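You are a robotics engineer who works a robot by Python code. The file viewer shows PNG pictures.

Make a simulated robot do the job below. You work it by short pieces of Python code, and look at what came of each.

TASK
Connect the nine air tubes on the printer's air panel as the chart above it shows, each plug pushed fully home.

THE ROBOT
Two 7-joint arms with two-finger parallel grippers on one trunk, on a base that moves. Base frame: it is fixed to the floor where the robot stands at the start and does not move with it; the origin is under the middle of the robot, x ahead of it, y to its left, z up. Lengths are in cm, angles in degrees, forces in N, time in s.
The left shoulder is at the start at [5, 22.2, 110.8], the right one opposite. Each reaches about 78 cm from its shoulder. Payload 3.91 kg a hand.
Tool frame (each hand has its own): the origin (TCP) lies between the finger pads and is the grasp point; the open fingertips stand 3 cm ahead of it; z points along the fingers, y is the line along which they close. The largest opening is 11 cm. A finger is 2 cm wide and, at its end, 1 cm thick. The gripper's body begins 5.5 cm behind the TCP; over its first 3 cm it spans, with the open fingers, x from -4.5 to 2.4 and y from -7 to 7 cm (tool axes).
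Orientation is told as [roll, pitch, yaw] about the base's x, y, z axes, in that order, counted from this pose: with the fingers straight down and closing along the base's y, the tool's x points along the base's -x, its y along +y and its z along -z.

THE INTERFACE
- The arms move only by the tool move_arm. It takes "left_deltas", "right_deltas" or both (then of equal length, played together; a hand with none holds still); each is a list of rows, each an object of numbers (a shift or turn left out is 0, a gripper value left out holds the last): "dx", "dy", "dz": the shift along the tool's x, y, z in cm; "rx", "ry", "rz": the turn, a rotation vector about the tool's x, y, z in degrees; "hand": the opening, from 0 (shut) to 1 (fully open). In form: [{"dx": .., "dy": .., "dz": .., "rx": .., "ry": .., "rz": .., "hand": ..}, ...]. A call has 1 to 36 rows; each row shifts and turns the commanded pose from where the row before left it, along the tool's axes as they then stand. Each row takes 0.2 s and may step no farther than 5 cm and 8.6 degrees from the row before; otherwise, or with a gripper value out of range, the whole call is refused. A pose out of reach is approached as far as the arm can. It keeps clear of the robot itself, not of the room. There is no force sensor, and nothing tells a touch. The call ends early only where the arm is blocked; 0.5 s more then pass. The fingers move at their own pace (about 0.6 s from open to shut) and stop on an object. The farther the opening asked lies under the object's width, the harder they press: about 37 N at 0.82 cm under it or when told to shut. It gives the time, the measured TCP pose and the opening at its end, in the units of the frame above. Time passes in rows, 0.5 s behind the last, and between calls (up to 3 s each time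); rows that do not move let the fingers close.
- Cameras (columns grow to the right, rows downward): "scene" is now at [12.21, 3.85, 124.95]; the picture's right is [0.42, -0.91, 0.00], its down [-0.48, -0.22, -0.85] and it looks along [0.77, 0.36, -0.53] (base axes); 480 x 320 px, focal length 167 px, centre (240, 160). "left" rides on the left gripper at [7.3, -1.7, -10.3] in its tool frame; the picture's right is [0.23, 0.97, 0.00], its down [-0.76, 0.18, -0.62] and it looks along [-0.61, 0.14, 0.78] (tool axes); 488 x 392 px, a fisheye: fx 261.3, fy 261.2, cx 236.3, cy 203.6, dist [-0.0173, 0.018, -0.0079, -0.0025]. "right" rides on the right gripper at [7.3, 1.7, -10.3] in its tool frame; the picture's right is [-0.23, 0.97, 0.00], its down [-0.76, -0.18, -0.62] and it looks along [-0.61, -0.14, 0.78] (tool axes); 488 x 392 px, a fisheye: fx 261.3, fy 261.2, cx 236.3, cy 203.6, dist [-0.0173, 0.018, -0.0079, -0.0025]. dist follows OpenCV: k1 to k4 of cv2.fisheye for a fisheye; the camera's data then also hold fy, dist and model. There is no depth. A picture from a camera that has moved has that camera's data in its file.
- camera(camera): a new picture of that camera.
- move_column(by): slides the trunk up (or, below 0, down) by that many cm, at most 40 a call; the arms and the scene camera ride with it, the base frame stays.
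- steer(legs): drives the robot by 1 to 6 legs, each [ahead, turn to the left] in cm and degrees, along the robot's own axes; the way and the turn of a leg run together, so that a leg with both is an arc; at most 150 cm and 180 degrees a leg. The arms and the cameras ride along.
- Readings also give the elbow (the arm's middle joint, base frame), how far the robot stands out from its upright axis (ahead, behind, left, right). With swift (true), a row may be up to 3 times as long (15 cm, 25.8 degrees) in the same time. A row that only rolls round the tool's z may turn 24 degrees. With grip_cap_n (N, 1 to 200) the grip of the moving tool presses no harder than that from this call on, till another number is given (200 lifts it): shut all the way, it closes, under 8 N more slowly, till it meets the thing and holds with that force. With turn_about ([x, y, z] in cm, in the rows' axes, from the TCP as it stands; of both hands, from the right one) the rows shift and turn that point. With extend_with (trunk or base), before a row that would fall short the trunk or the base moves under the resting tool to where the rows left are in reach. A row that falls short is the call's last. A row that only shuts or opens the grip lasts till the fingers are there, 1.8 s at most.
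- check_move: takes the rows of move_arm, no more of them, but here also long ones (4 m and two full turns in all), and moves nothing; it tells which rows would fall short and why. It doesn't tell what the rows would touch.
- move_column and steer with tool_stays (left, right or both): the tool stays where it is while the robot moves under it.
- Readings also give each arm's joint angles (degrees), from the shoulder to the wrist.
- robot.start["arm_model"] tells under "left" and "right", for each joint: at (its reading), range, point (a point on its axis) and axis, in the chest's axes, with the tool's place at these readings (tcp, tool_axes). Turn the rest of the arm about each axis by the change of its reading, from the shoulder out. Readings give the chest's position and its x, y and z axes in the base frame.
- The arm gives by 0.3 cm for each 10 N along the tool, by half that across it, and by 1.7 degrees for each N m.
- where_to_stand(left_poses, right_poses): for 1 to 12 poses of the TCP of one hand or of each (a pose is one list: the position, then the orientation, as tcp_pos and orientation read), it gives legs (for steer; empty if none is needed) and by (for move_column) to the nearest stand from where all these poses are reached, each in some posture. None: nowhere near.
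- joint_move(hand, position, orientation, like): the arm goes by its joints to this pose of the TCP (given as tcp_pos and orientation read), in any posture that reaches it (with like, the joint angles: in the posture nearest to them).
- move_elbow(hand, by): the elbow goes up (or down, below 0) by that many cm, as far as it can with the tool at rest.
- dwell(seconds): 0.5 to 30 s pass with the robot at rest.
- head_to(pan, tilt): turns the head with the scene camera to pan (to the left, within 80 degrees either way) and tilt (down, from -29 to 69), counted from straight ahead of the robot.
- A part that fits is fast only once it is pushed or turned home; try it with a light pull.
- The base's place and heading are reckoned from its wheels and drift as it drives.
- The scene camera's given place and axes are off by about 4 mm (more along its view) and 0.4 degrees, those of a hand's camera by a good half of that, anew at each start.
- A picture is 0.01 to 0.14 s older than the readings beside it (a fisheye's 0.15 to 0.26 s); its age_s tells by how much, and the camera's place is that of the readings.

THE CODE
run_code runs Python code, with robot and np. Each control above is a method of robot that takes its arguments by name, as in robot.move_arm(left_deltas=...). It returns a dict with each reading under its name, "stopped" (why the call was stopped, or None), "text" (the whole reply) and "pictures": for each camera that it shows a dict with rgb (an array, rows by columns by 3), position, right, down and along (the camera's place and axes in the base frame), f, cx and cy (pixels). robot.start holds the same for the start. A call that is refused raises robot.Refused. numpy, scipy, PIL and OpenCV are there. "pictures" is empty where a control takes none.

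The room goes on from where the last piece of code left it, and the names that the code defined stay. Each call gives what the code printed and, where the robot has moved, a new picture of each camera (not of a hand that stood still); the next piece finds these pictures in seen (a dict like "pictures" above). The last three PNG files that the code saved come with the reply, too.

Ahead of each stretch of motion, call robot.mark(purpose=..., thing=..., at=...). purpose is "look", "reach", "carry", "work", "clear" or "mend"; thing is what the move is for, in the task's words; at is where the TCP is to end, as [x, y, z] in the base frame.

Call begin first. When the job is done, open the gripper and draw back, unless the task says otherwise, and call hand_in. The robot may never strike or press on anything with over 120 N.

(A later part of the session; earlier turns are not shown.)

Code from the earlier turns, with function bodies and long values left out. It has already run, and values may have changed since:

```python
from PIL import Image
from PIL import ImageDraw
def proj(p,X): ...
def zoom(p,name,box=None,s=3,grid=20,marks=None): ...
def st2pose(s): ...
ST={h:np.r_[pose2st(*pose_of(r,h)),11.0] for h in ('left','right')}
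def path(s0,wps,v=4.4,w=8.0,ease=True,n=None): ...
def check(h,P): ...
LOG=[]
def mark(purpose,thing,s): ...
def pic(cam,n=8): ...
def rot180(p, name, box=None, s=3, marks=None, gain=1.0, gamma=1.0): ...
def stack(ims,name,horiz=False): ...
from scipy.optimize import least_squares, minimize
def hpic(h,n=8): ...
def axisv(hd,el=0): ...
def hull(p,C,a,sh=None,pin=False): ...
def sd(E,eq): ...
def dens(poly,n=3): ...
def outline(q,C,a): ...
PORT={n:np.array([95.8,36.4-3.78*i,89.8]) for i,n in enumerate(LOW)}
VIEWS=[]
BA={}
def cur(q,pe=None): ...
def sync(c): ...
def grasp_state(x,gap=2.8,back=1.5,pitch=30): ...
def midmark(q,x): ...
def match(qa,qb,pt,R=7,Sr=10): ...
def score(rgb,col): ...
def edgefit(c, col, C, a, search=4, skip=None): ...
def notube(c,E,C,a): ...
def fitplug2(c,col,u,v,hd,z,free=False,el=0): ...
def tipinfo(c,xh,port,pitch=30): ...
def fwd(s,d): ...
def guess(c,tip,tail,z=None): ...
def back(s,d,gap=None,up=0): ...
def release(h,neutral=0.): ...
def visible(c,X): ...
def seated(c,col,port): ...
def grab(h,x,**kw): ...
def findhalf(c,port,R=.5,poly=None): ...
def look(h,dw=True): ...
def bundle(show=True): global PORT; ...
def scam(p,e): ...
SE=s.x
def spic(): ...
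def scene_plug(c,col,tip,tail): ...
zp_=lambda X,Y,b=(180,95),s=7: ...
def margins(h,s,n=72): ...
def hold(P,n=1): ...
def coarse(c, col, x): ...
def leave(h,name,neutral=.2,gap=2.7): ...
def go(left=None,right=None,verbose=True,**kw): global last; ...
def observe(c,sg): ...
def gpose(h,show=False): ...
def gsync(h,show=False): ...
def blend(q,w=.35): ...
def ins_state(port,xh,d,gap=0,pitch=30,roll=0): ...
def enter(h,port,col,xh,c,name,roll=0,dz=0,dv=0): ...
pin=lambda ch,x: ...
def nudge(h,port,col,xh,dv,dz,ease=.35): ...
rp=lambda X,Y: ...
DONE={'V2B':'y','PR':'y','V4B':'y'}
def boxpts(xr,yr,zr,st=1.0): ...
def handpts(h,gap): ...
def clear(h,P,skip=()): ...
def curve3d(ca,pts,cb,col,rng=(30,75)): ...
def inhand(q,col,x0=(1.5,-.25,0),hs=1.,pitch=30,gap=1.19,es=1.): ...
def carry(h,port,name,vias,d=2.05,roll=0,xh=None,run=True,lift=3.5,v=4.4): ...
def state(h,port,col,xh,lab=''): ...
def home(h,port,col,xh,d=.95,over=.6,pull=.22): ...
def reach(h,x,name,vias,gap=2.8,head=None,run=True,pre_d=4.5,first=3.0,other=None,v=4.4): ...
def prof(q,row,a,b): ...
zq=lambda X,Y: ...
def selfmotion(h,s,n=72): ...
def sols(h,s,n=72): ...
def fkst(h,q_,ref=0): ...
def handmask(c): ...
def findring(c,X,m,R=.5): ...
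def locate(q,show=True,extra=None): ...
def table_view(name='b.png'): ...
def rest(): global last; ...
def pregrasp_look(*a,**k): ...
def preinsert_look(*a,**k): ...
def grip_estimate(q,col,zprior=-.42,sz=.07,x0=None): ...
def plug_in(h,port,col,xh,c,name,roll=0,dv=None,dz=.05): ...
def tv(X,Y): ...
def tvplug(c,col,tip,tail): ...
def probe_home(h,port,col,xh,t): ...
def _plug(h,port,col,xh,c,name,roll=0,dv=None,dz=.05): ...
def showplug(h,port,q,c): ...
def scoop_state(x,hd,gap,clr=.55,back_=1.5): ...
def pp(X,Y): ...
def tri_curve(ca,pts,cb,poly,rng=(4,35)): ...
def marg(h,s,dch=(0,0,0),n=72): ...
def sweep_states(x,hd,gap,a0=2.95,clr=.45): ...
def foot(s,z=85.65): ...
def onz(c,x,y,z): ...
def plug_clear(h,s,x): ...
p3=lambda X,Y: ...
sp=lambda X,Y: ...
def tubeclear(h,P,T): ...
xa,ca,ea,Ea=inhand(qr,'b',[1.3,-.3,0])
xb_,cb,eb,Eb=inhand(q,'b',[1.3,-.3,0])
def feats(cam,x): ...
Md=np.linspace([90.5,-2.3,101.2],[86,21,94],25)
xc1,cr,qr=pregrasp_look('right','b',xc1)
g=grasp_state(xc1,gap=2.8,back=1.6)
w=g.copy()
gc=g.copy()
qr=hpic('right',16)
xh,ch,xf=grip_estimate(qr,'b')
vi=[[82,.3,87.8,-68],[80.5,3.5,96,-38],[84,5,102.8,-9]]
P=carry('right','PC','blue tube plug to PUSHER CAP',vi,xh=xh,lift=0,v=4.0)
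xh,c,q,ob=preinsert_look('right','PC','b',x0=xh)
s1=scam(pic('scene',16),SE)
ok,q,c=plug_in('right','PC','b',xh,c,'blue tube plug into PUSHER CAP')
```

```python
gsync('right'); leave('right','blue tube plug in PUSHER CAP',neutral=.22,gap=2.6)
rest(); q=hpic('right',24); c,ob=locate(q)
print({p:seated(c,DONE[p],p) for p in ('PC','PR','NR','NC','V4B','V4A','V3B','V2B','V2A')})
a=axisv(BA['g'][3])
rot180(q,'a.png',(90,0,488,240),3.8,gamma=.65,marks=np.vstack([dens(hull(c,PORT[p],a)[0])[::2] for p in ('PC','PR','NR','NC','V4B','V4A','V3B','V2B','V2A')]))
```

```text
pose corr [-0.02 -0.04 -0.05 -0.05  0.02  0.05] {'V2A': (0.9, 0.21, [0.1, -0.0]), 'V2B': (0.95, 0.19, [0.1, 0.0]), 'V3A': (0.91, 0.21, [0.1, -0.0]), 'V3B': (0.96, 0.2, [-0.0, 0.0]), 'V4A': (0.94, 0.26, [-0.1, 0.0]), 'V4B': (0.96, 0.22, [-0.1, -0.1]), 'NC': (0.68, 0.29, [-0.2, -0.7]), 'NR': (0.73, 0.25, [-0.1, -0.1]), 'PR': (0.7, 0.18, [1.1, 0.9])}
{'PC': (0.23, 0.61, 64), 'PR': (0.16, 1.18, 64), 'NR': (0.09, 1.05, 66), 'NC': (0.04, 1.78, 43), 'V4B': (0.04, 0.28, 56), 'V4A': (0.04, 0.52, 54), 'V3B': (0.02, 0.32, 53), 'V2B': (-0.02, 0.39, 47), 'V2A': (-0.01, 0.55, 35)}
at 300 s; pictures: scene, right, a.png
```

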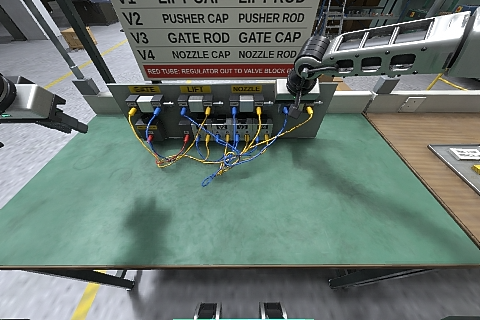

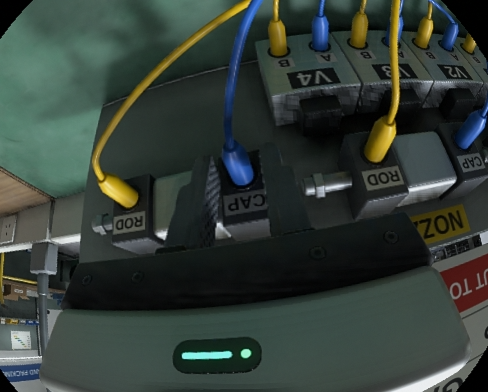

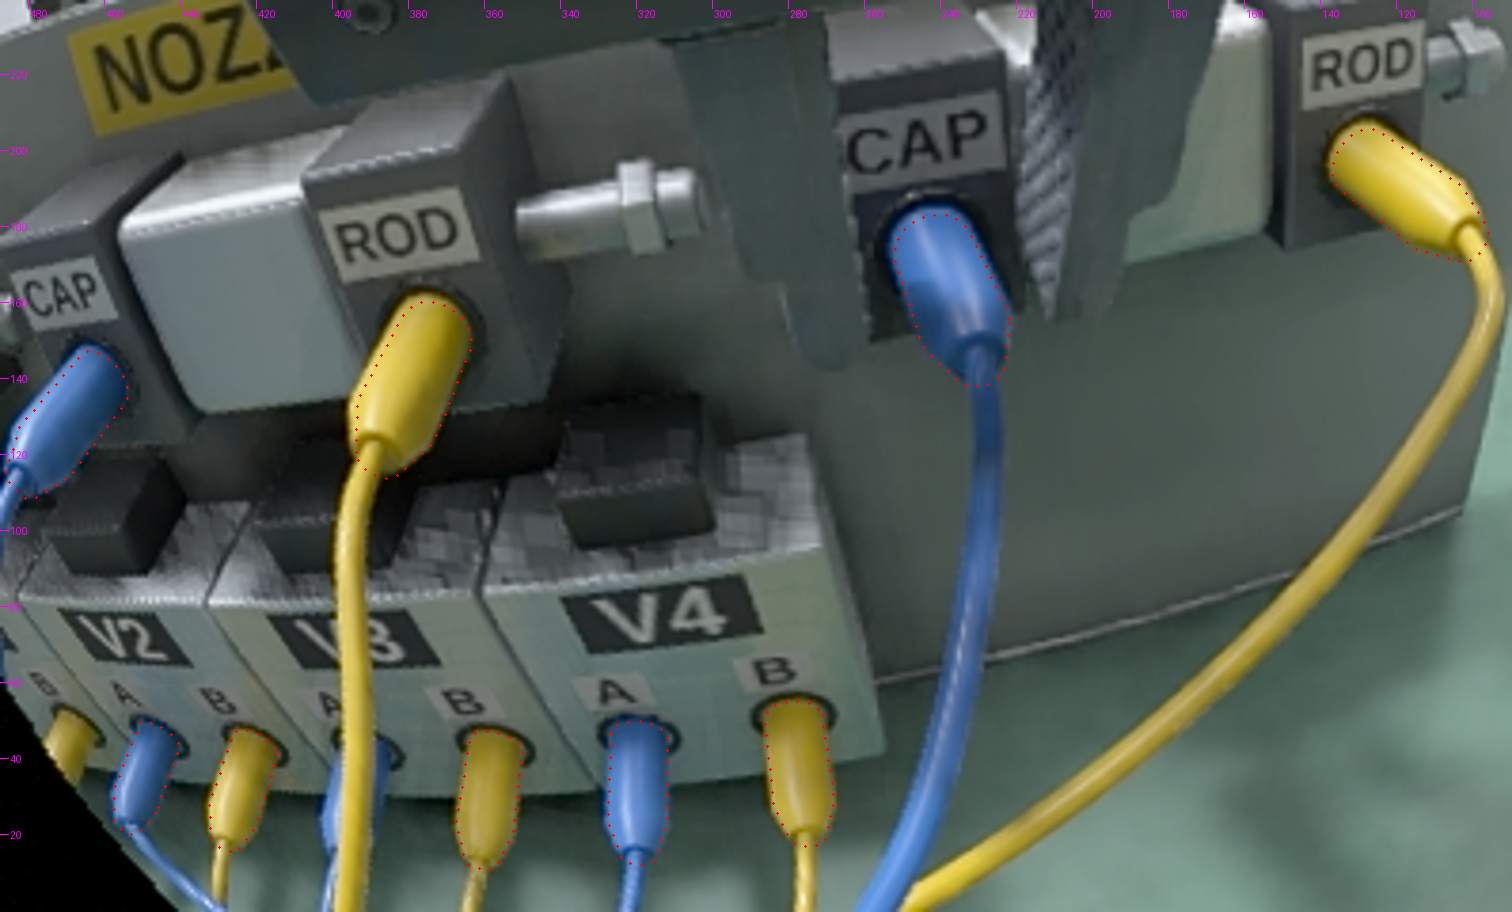

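```python
rot180(ca,'a.png',(85,95,185,230),10,gamma=.8)
rot180(ca,'b.png',(85,0,215,110),10,gamma=.8)
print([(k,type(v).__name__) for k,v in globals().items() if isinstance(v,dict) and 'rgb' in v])
```

```text
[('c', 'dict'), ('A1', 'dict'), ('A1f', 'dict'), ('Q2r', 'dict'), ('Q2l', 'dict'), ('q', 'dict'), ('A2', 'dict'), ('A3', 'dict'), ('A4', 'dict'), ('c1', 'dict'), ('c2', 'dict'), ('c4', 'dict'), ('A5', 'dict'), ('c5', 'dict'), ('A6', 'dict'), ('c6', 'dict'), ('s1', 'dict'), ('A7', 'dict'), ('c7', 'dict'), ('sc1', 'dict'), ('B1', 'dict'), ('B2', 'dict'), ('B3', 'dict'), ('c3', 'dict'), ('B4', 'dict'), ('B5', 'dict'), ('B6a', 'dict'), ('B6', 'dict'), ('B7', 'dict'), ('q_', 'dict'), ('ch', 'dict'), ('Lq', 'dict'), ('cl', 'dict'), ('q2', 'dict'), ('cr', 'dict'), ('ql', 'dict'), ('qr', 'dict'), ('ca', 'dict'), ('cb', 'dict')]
at 300 s; pictures: a.png, b.png
```

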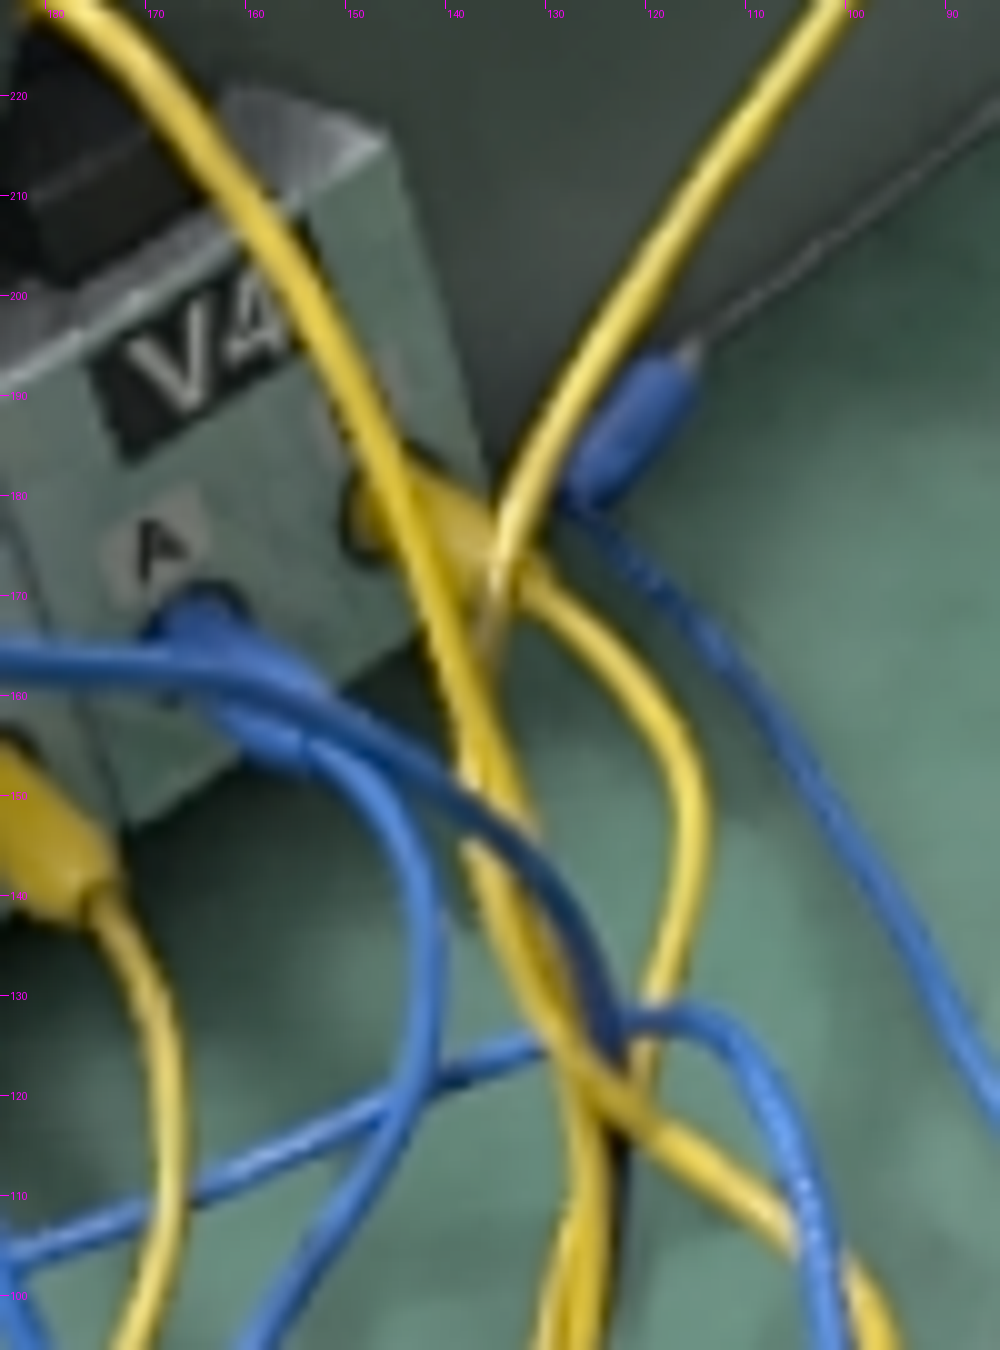

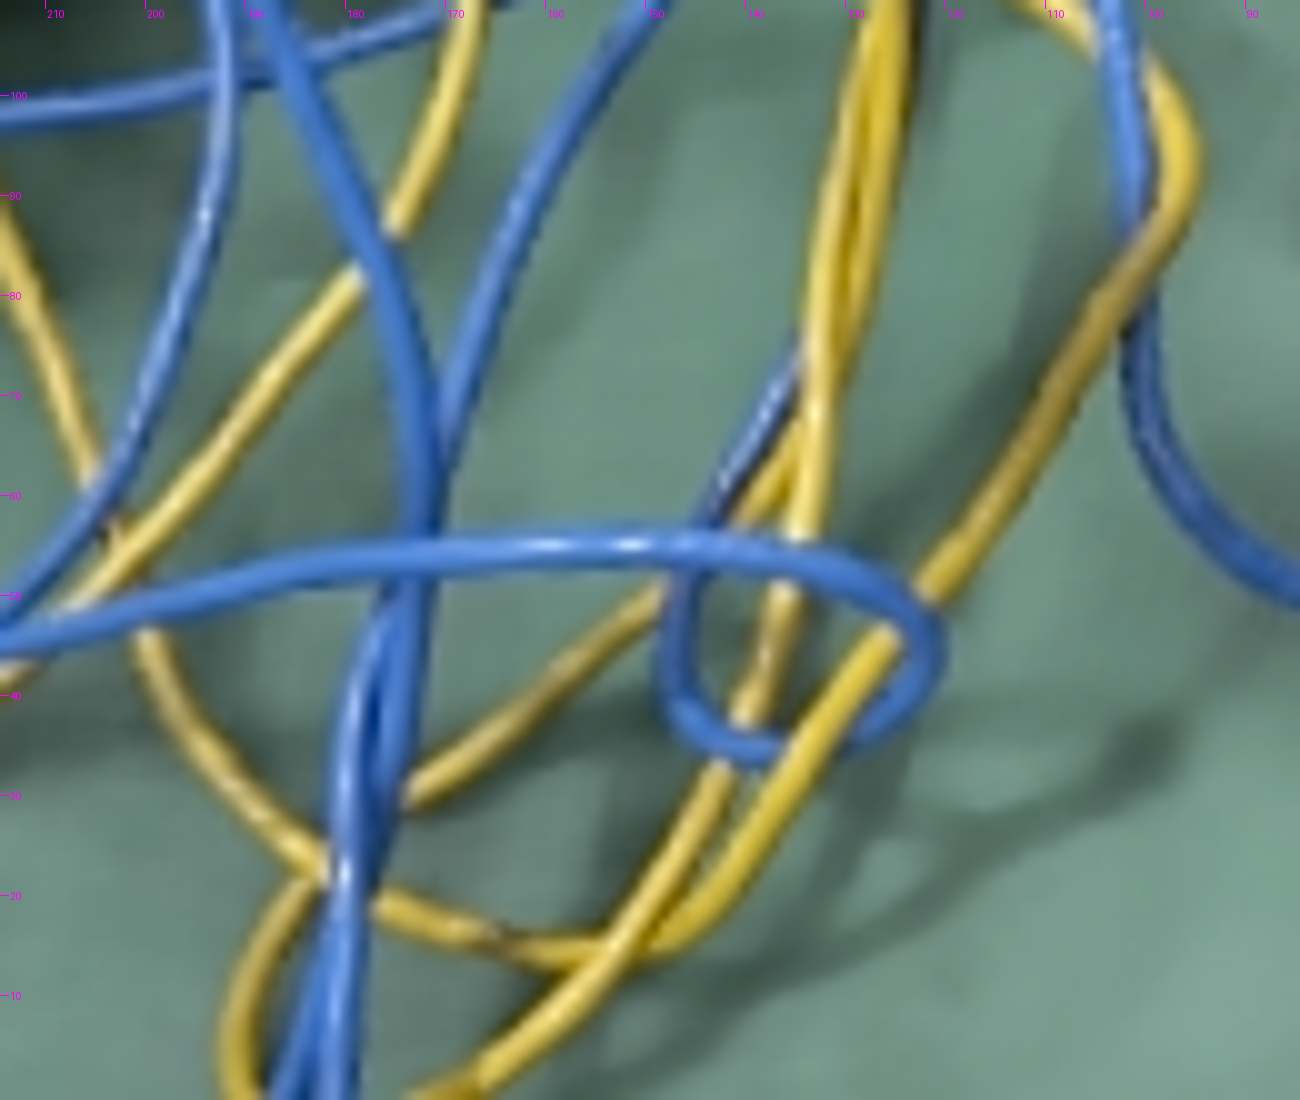

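```python
gsync('right')
end=np.array([78,7,105,18,30,0,2.6])
P=hold(path(ST['right'],[back(ST['right'],3),[85,5.5,106,8,30,0,2.6],end])); print(check('right',P),clear('right',P[1:]))
assert check('right',P).startswith('every')
mark('clear','air tubes on the panel',end); go(right=P); rest()
q=hpic('right',32); c,ob=locate(q)
rot180(q,'a.png',(240,20,460,200),6.5,gamma=.8)
s1=scam(pic('scene',32),SE); zoom(s1,'b.png',(115,75,335,200),6.5)
```

```text
every row is in reach {'body': (10.2, 'plate'), 'wrist': (13.7, 'plate'), 'cam': (16.8, 'PC'), 'fing': (3.5, 'PC')}
right cmd [ 78.    7.  105.   18.   30.    0.    2.6] meas-cmd [ 0.02  0.19  0.04 -0.1  -0.    0.  ] gap 2.62 q [117.7, 47.0, -116.1, 125.4, -105.5, 60.0, -114.6] elbow [ 57. -22. 130.] chest z 121.08 t 301.8
pose corr [-0.02 -0.01 -0.03 -0.01  0.01  0.01] {'GC': (0.68, 0.2, [0.3, -0.3]), 'LR': (0.84, 0.19, [-0.3, -0.0])}
at 302 s; pictures: scene, right, a.png, b.png
```

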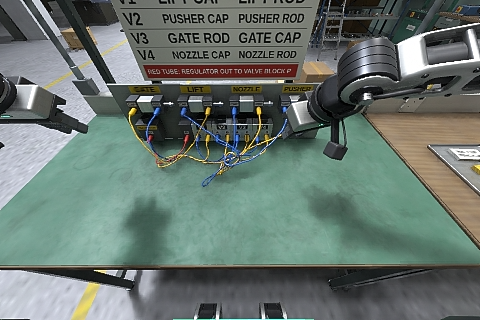

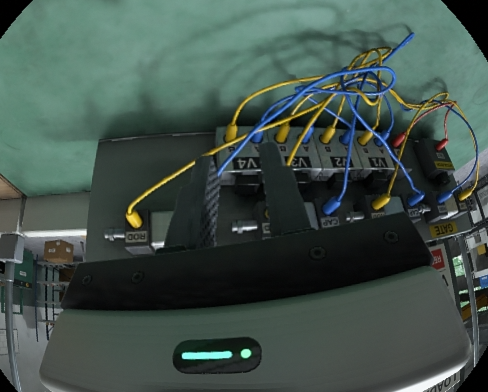

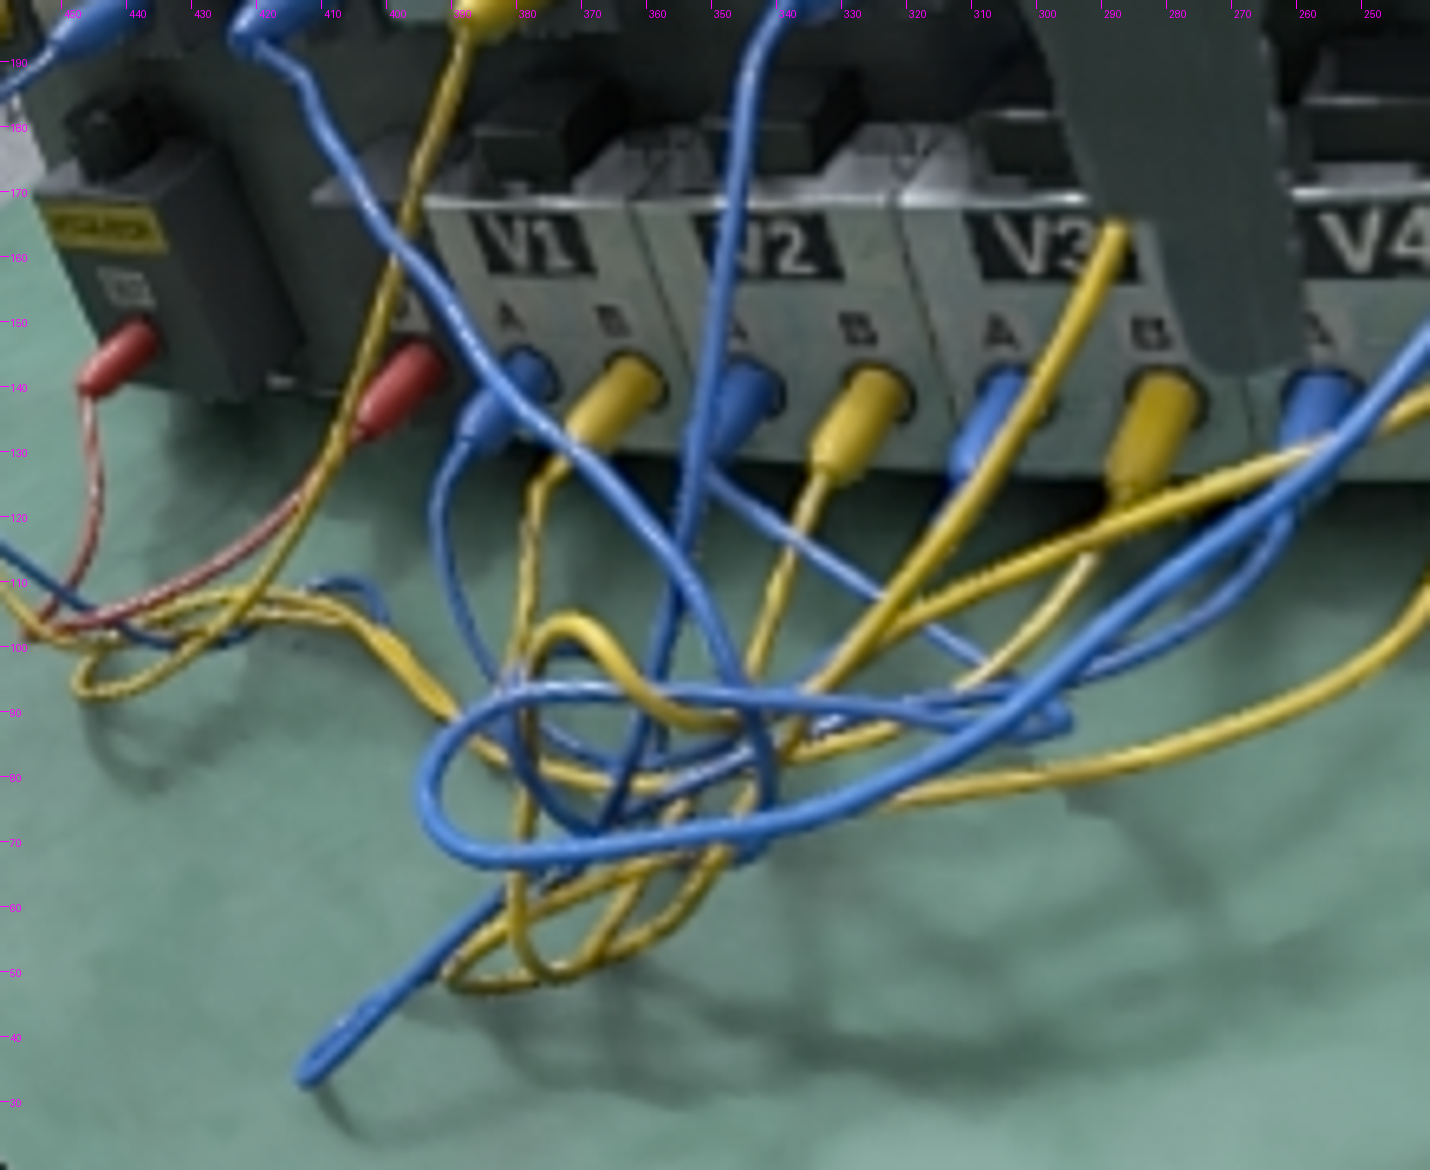

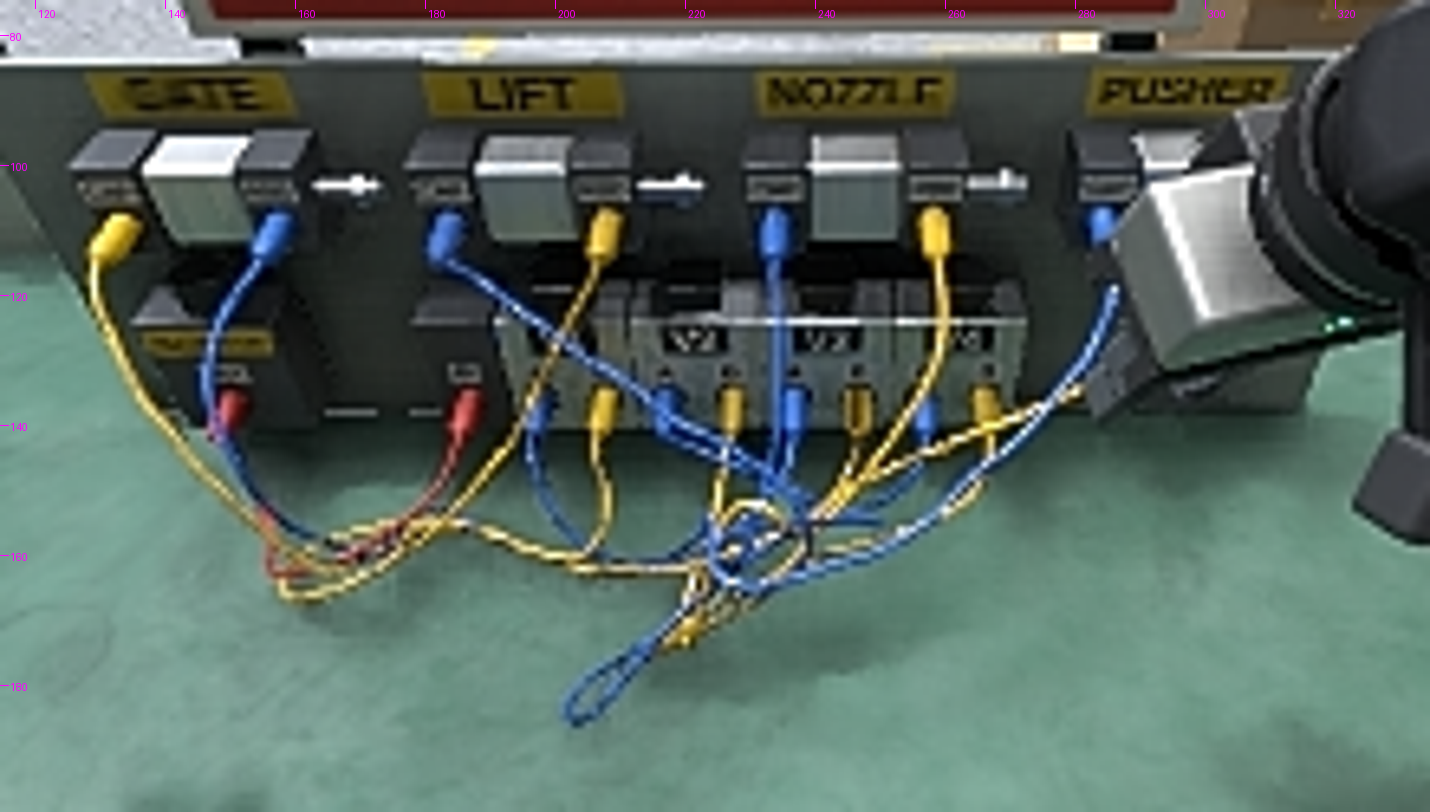

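```python
def lab(v,k,s=1.0):
    im=Image.fromarray(v['rgb']); 
    if v['rgb'].shape[0]==392: im=im.rotate(180)
    im=im.resize((int(im.width*s),int(im.height*s))); ImageDraw.Draw(im).text((5,5),k,fill=(255,0,255)); return im
ks=['A1','A2','A4','A7','sc1','B1','B2','B3','B7','q_','Lq','q2']
W_=Image.new('RGB',(488*4,392*3))
for i,k in enumerate(ks): W_.paste(lab(globals()[k],k),(488*(i%4),392*(i//4)))
W_.save('a.png')
W_=Image.new('RGB',(488*4,392*4))
for i,v in enumerate(VIEWS[:16]):
    vv=v if 'rgb' in v else v.get('q',v)
    if 'rgb' in vv: W_.paste(lab(vv,str(i)),(488*(i%4),392*(i//4)))
W_.save('b.png'); print(VIEWS[0].keys())
```

```text
dict_keys(['q', 'ports', 'marks', 'stale'])
at 302 s; pictures: a.png, b.png
```

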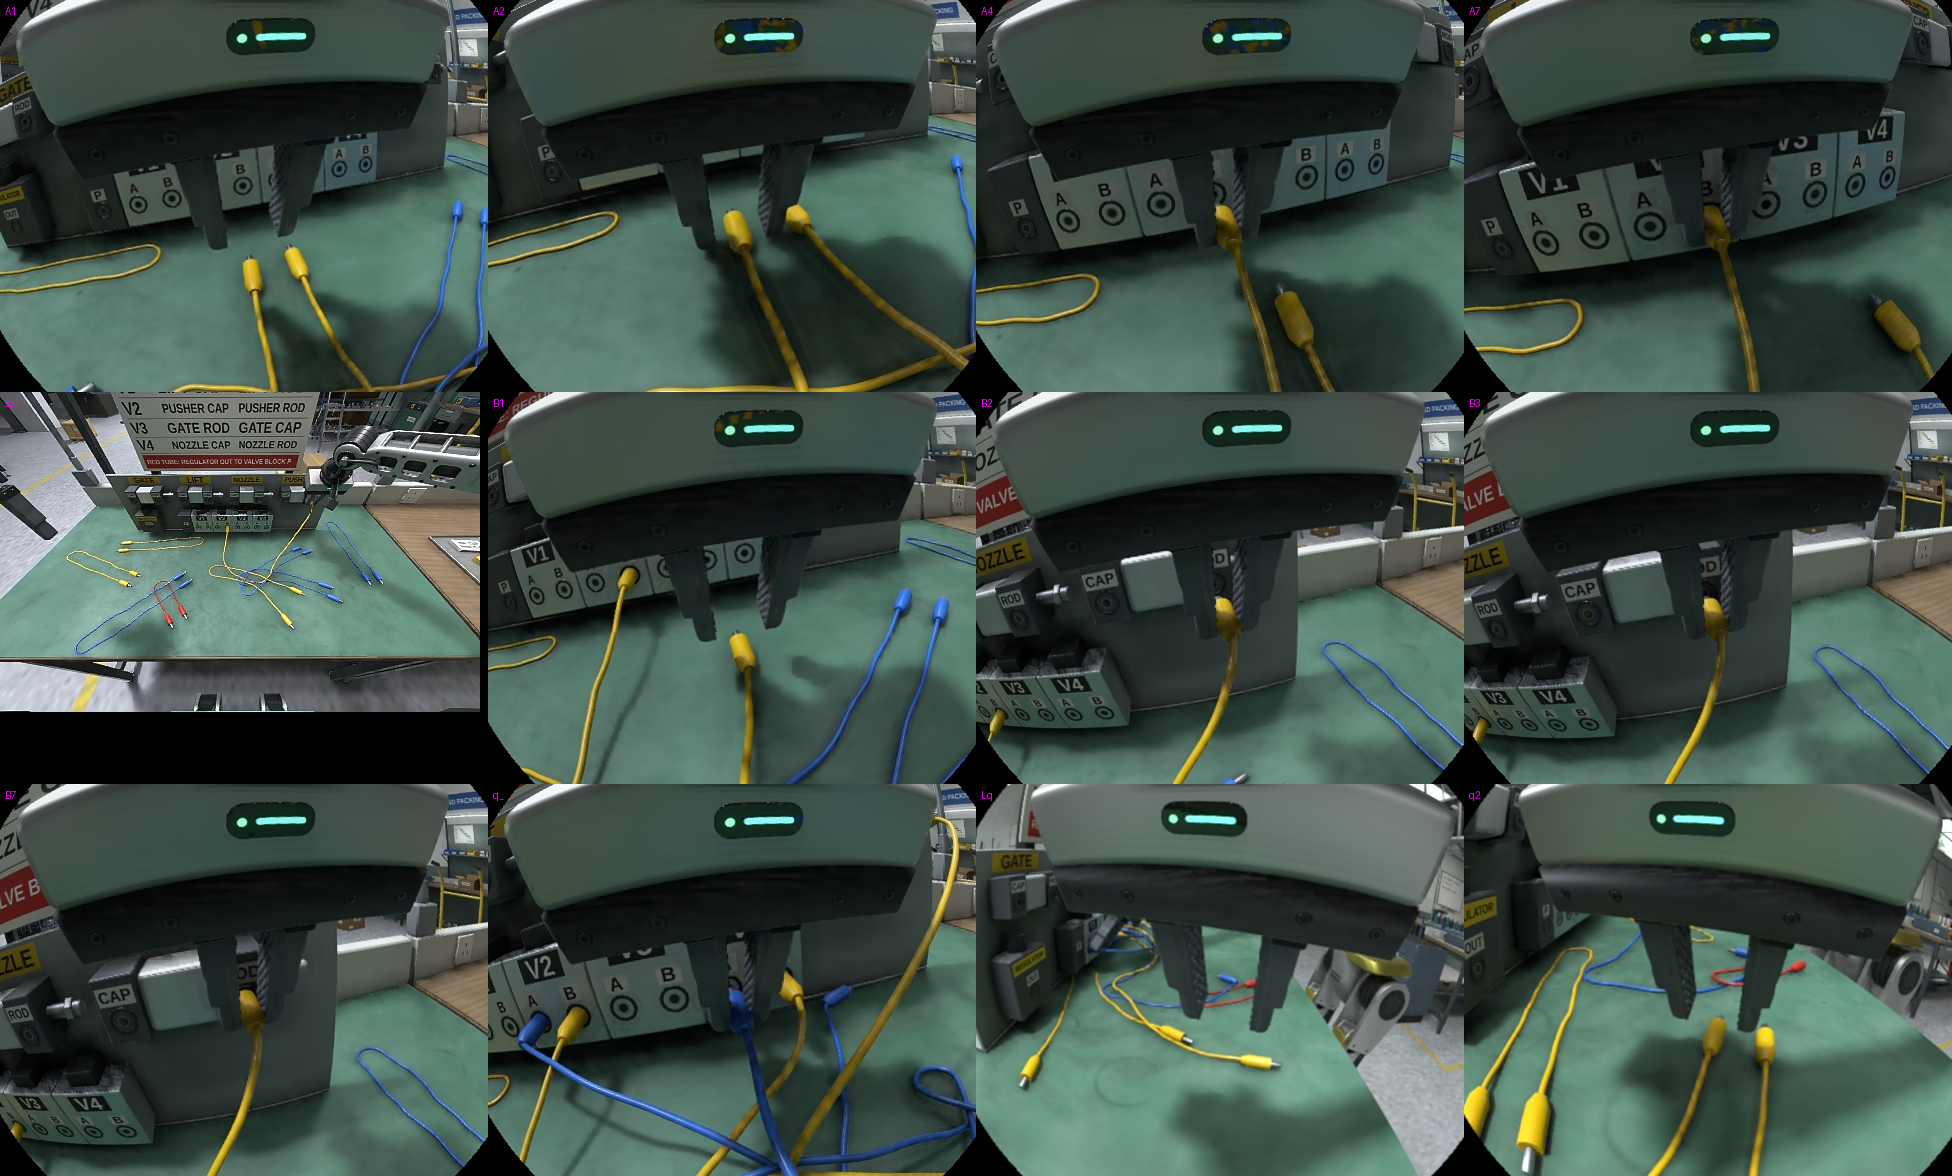

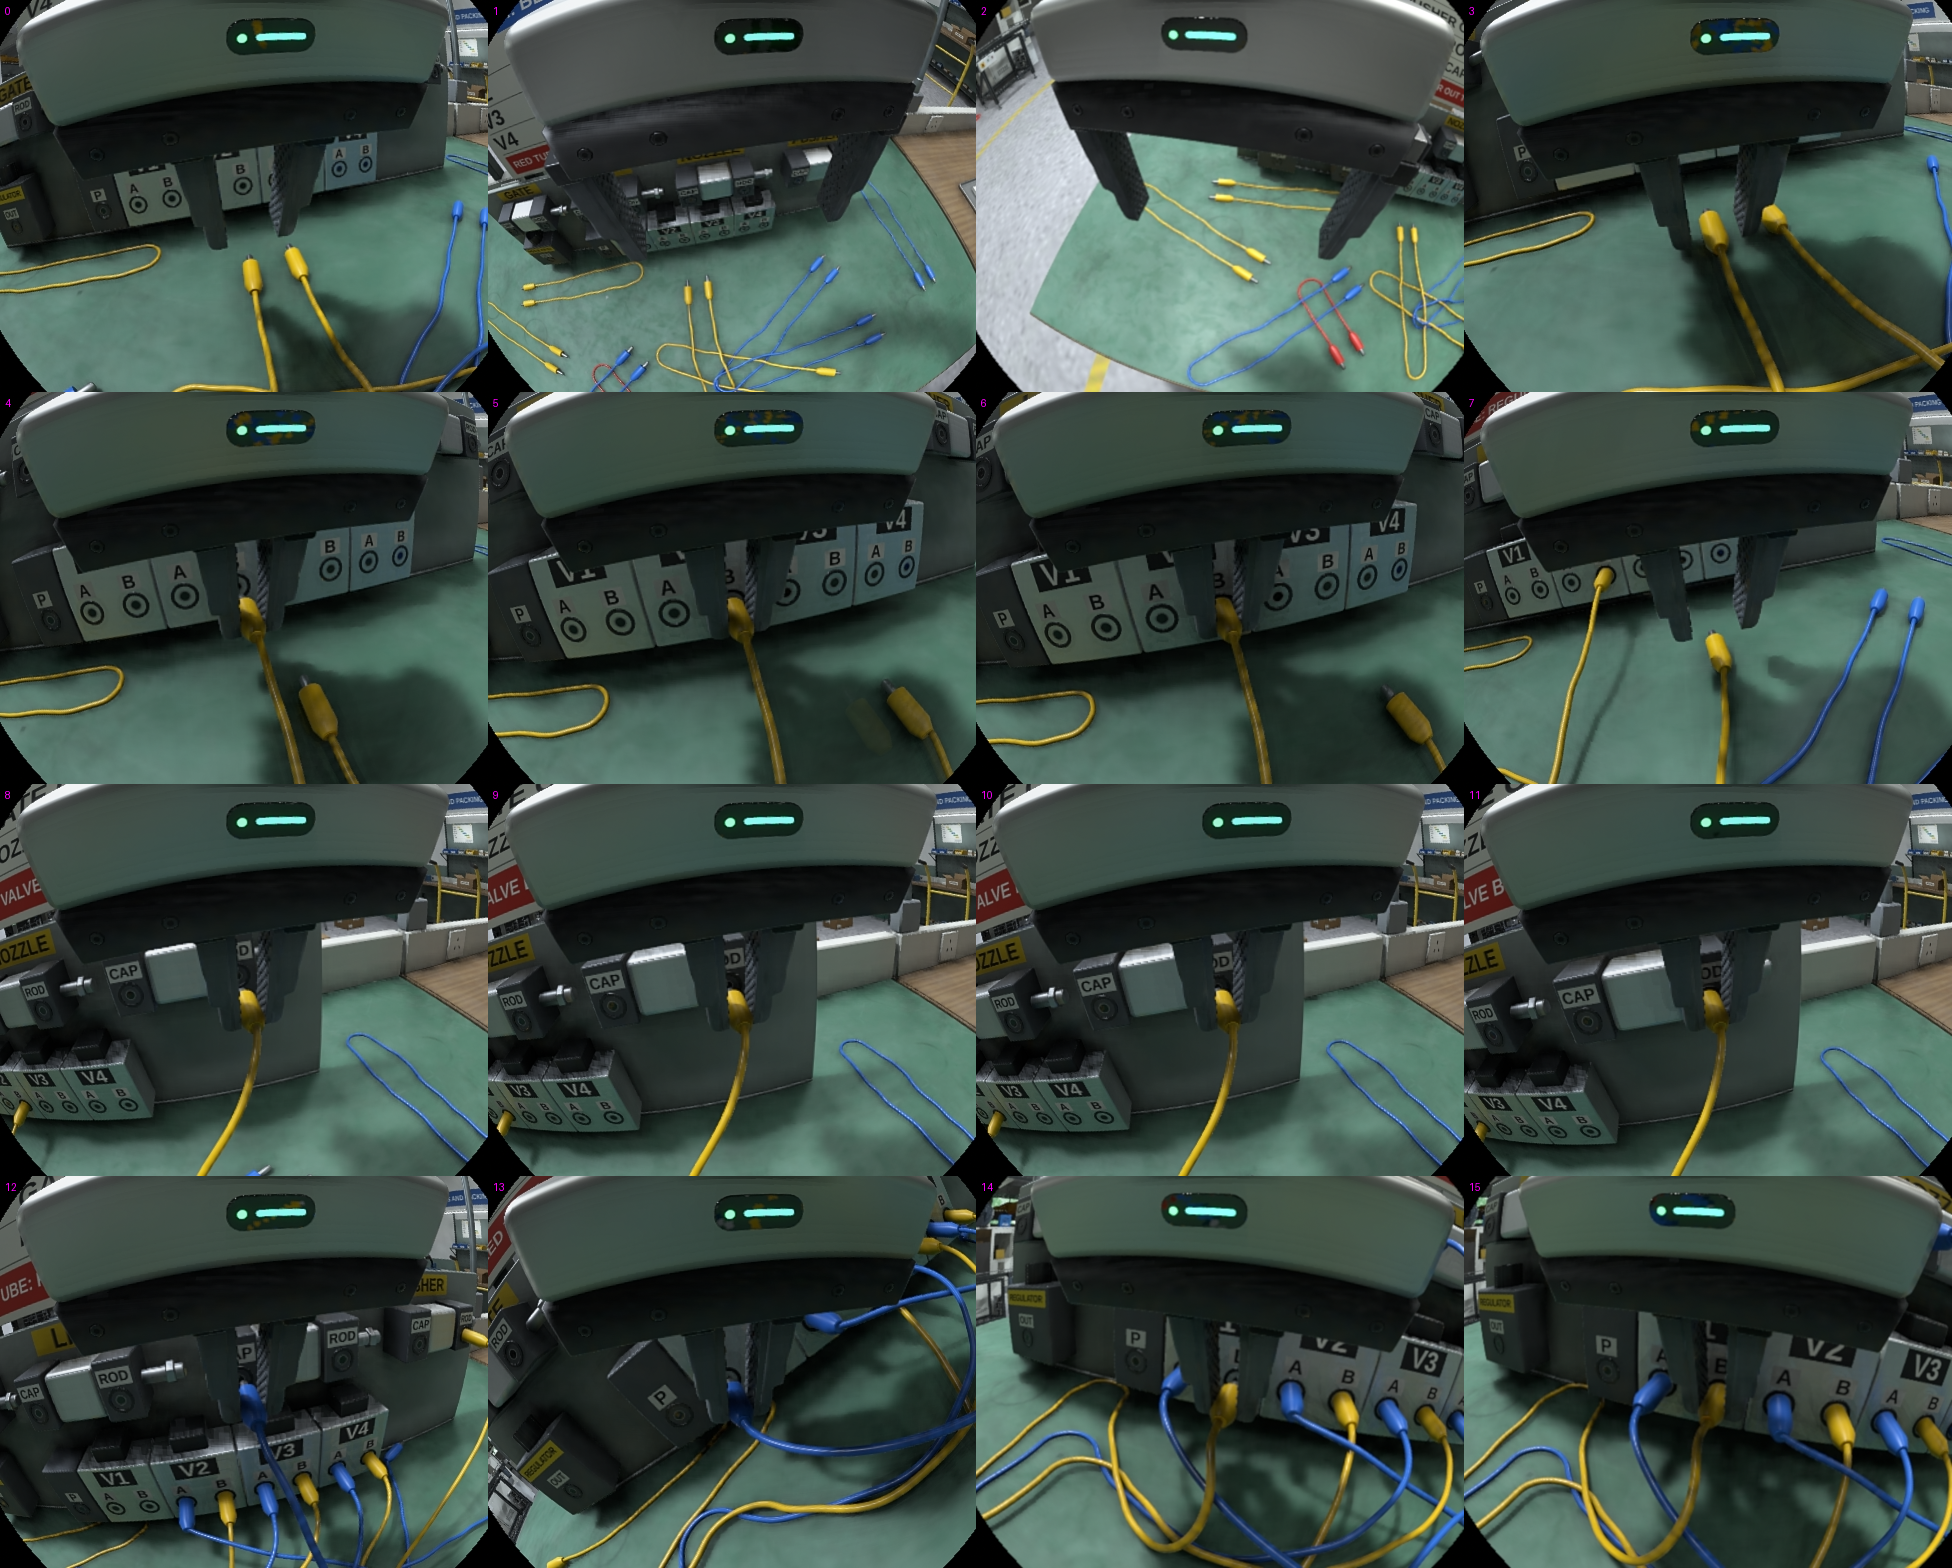

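```python
a=axisv(BA['g'][3])
def trys(c,p):
    try: return seated(c,DONE[p],p)
    except Exception as e: return None
print('right',{p:trys(c,p) for p in ('V1A','V1B','V2B','V3B','V4B','P','REG','GC','GR','LC','LR','NC','PR')})
ql=hpic('left',32); cl,ob=locate(ql)
print('left',{p:trys(cl,p) for p in ('V1A','V1B','V2A','V2B','V3A','V3B','P','REG','GR','LC','LR')})
stack([rot180(q,None,(315,120,488,235),5,gamma=.65,marks=np.vstack([dens(hull(c,PORT[p],a)[0])[::2] for p in ('V1A','V1B','P','REG','GC','GR','LC','LR','NC')])),rot180(ql,None,(10,85,225,200),4,gamma=.65,marks=np.vstack([dens(hull(cl,PORT[p],a)[0])[::2] for p in ('V1A','V1B','V2A','P','REG','GR','LC','LR')]))],'a.png',True)
stack([Image.fromarray(robot.start['pictures']['scene']['rgb']).resize((960,640),Image.BICUBIC),Image.fromarray(s1['rgb']).crop((105,0,325,90)).resize((880,360),Image.BICUBIC)],'b.png',True)
print(len(DONE),DONE)
```

```text
right {'V1A': (-0.1, 0.61, 22), 'V1B': (-0.04, 0.79, 26), 'V2B': (-0.07, 1.0, 29), 'V3B': (-0.17, 0.88, 28), 'V4B': (-0.67, 1.07, 24), 'P': (-0.09, 0.84, 24), 'REG': (-0.28, 0.8, 21), 'GC': (-0.17, 0.58, 24), 'GR': (-0.11, 0.74, 23), 'LC': (-0.16, 0.55, 26), 'LR': (-0.16, 0.92, 27), 'NC': (-0.16, 1.06, 30), 'PR': (0.51, 0.58, 27)}
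pose corr [-0.   -0.02  0.02 -0.01 -0.   -0.  ] {'V3B': (0.73, 0.2, [-0.2, 0.1])}
left {'V1A': (0.02, 0.42, 28), 'V1B': (0.06, 0.19, 22), 'V2A': (0.43, 0.3, 26), 'V2B': (0.02, 0.16, 25), 'V3A': (0.07, 0.21, 25), 'V3B': (0.08, 0.8, 12), 'P': (0.11, 0.32, 27), 'REG': (-0.15, 1.0, 28), 'GR': (0.27, 0.28, 27), 'LC': (0.17, 0.16, 29), 'LR': (0.22, 0.36, 27)}
18 {'V2B': 'y', 'PR': 'y', 'V4B': 'y', 'V2A': 'b', 'V4A': 'b', 'V3A': 'b', 'V3B': 'y', 'NC': 'b', 'V1A': 'b', 'V1B': 'y', 'NR': 'y', 'P': 'r', 'GR': 'b', 'REG': 'r', 'GC': 'y', 'LR': 'y', 'LC': 'b', 'PC': 'b'}
at 302 s; pictures: a.png, b.png
```

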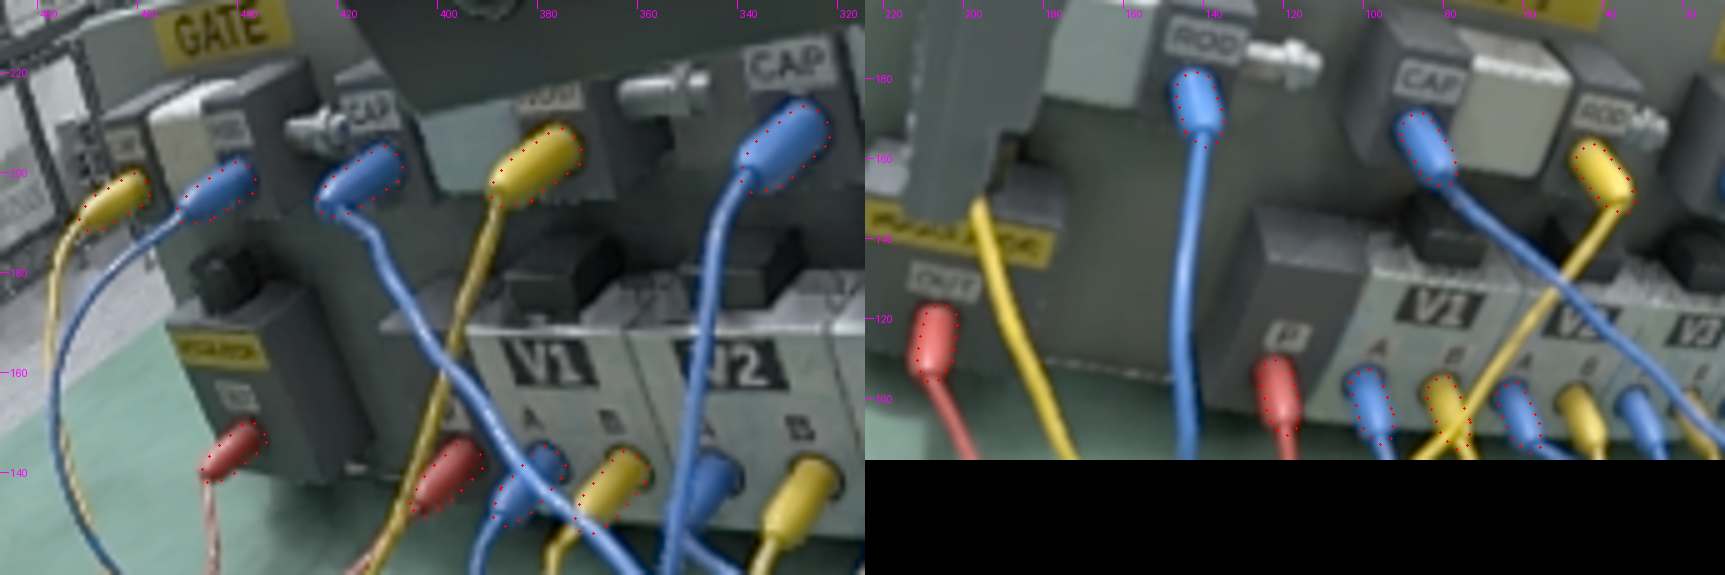

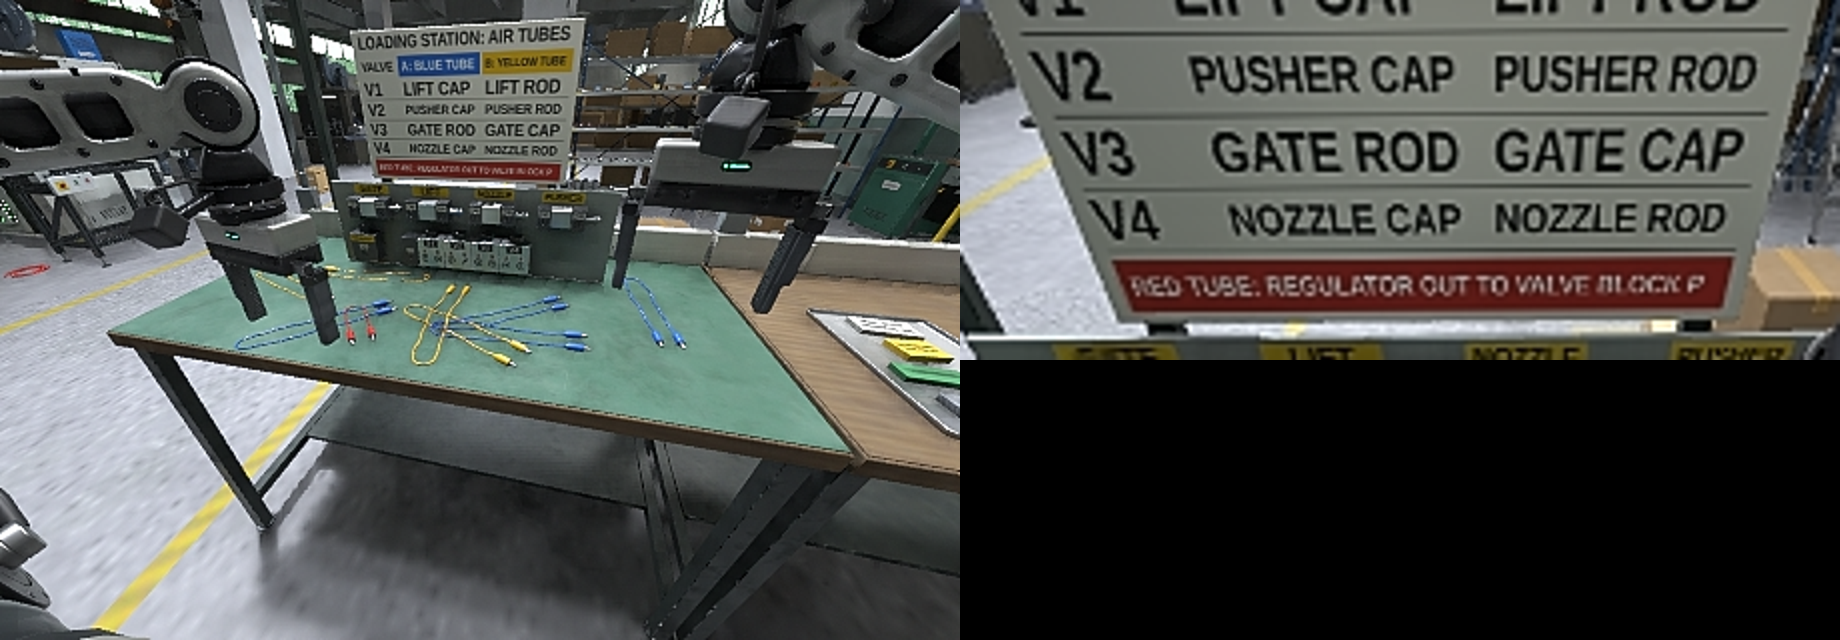

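```python
def rebuild(cam,cmd):
    i=[k for k,(h,s,m,r) in enumerate(LOG) if h=='right' and np.abs(s[:3]-cmd).max()<.06][0]
    p,R=st2pose(np.r_[LOG[i][2],0]); return dict(cam,p_t=p,R_t=R)
qLC=rebuild(cb,np.array([92.35,38.85,101.88])); qH=rebuild(ca,np.array([80.5,24,105.5]))
VW=[(ql,['V1A','V2B','V3A','P','REG','GR','LC','LR']),(q,['V1B','V2B','V3B','P','REG','GC','GR','LC','LR','NC']),(qLC,['V1A','V1B','P','REG','GC','GR']),(qH,['V1A','V1B','V2A','V2B','V3A','V3B','P','REG','GC','GR','LR'])]
names=sorted({p for _,ps in VW for p in ps}); es=[np.zeros(6) for _ in VW]; off={p:np.zeros(3) for p in names}
for k,(v,_) in enumerate(VW):
    c_,_o=locate(v,show=False); es[k][:3]=c_['p_t']-v['p_t']
for it in range(3):
    ED=[]
    for k,(v,ps) in enumerate(VW):
        c_=cur(v,es[k])
        for p in ps:
            C=PORT[p]+off[p]; E=notube(c_,edgefit(c_,DONE[p],C,a,2.5),C,a)
            if len(E)>8: ED.append((k,p,E))
    def f(x):
        e=x[:24].reshape(4,6); o=x[24:24+3*len(names)].reshape(-1,3); b=x[-3:]; cs=[cur(v,e[k]) for k,(v,_) in enumerate(VW)]
        return np.concatenate([(sd(E,hull(cs[k],PORT[p]+o[names.index(p)],a)[1])-b['ybr'.index(DONE[p])])/.6 for k,p,E in ED]+[(e/[.13,.13,.13,.1,.1,.1]).ravel(),(o/.15).ravel()])
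    s=least_squares(f,np.r_[np.ravel(es),np.ravel([off[p] for p in names]),0,0,0],loss='soft_l1',max_nfev=12)
    es=list(s.x[:24].reshape(4,6)); off={p:s.x[24+3*i:27+3*i] for i,p in enumerate(names)}
print(s.x[-3:].round(2))
for p in names: print(p,off[p].round(2),PORT[p].round(2),[k for k,pp_,E in ED if pp_==p])
cs=[cur(v,es[k]) for k,(v,_) in enumerate(VW)]
ims=[]
for k in (0,2):
    for p in ('REG','P'):
        u_=proj(cs[k],PORT[p]-1.2*a); ims.append(rot180(VW[k][0],None,(u_[0]-20,max(0,u_[1]-25),u_[0]+20,max(0,u_[1]-25)+50),10,gamma=.5))
stack(ims,'a.png',True)
```

```text
[-0.01  0.15  0.07]
GC [-0.15 -0.21  0.09] [ 95.91  56.05 101.61] [1, 2, 3]
GR [ 0.01 -0.01  0.04] [ 95.87  47.83 101.61] [0, 1, 2, 3]
LC [-0.01  0.02 -0.01] [ 95.82  39.02 101.61] [0, 1]
LR [0.03 0.03 0.05] [ 95.78  30.81 101.61] [0, 1, 3]
NC [-0.04  0.01  0.04] [ 95.73  22.   101.61] [1]
P [0.04 0.08 0.05] [95.82 40.67 89.83] [0, 1, 2, 3]
REG [-0.16  0.11  0.03] [95.89 54.79 89.86] [0, 1, 2, 3]
V1A [-0.08  0.06 -0.01] [95.81 36.4  89.86] [0, 2, 3]
V1B [ 0.06  0.06 -0.  ] [95.79 32.6  89.86] [1, 2, 3]
V2A [ 0.04  0.03 -0.05] [95.77 28.79 89.86] [3]
V2B [-0.02  0.05  0.01] [95.75 24.99 89.86] [0, 1, 3]
V3A [-0.02  0.04  0.03] [95.73 21.19 89.86] [0, 3]
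V3B [ 0.02  0.07 -0.04] [95.71 17.38 89.86] [1, 3]
at 302 s; pictures: a.png
```

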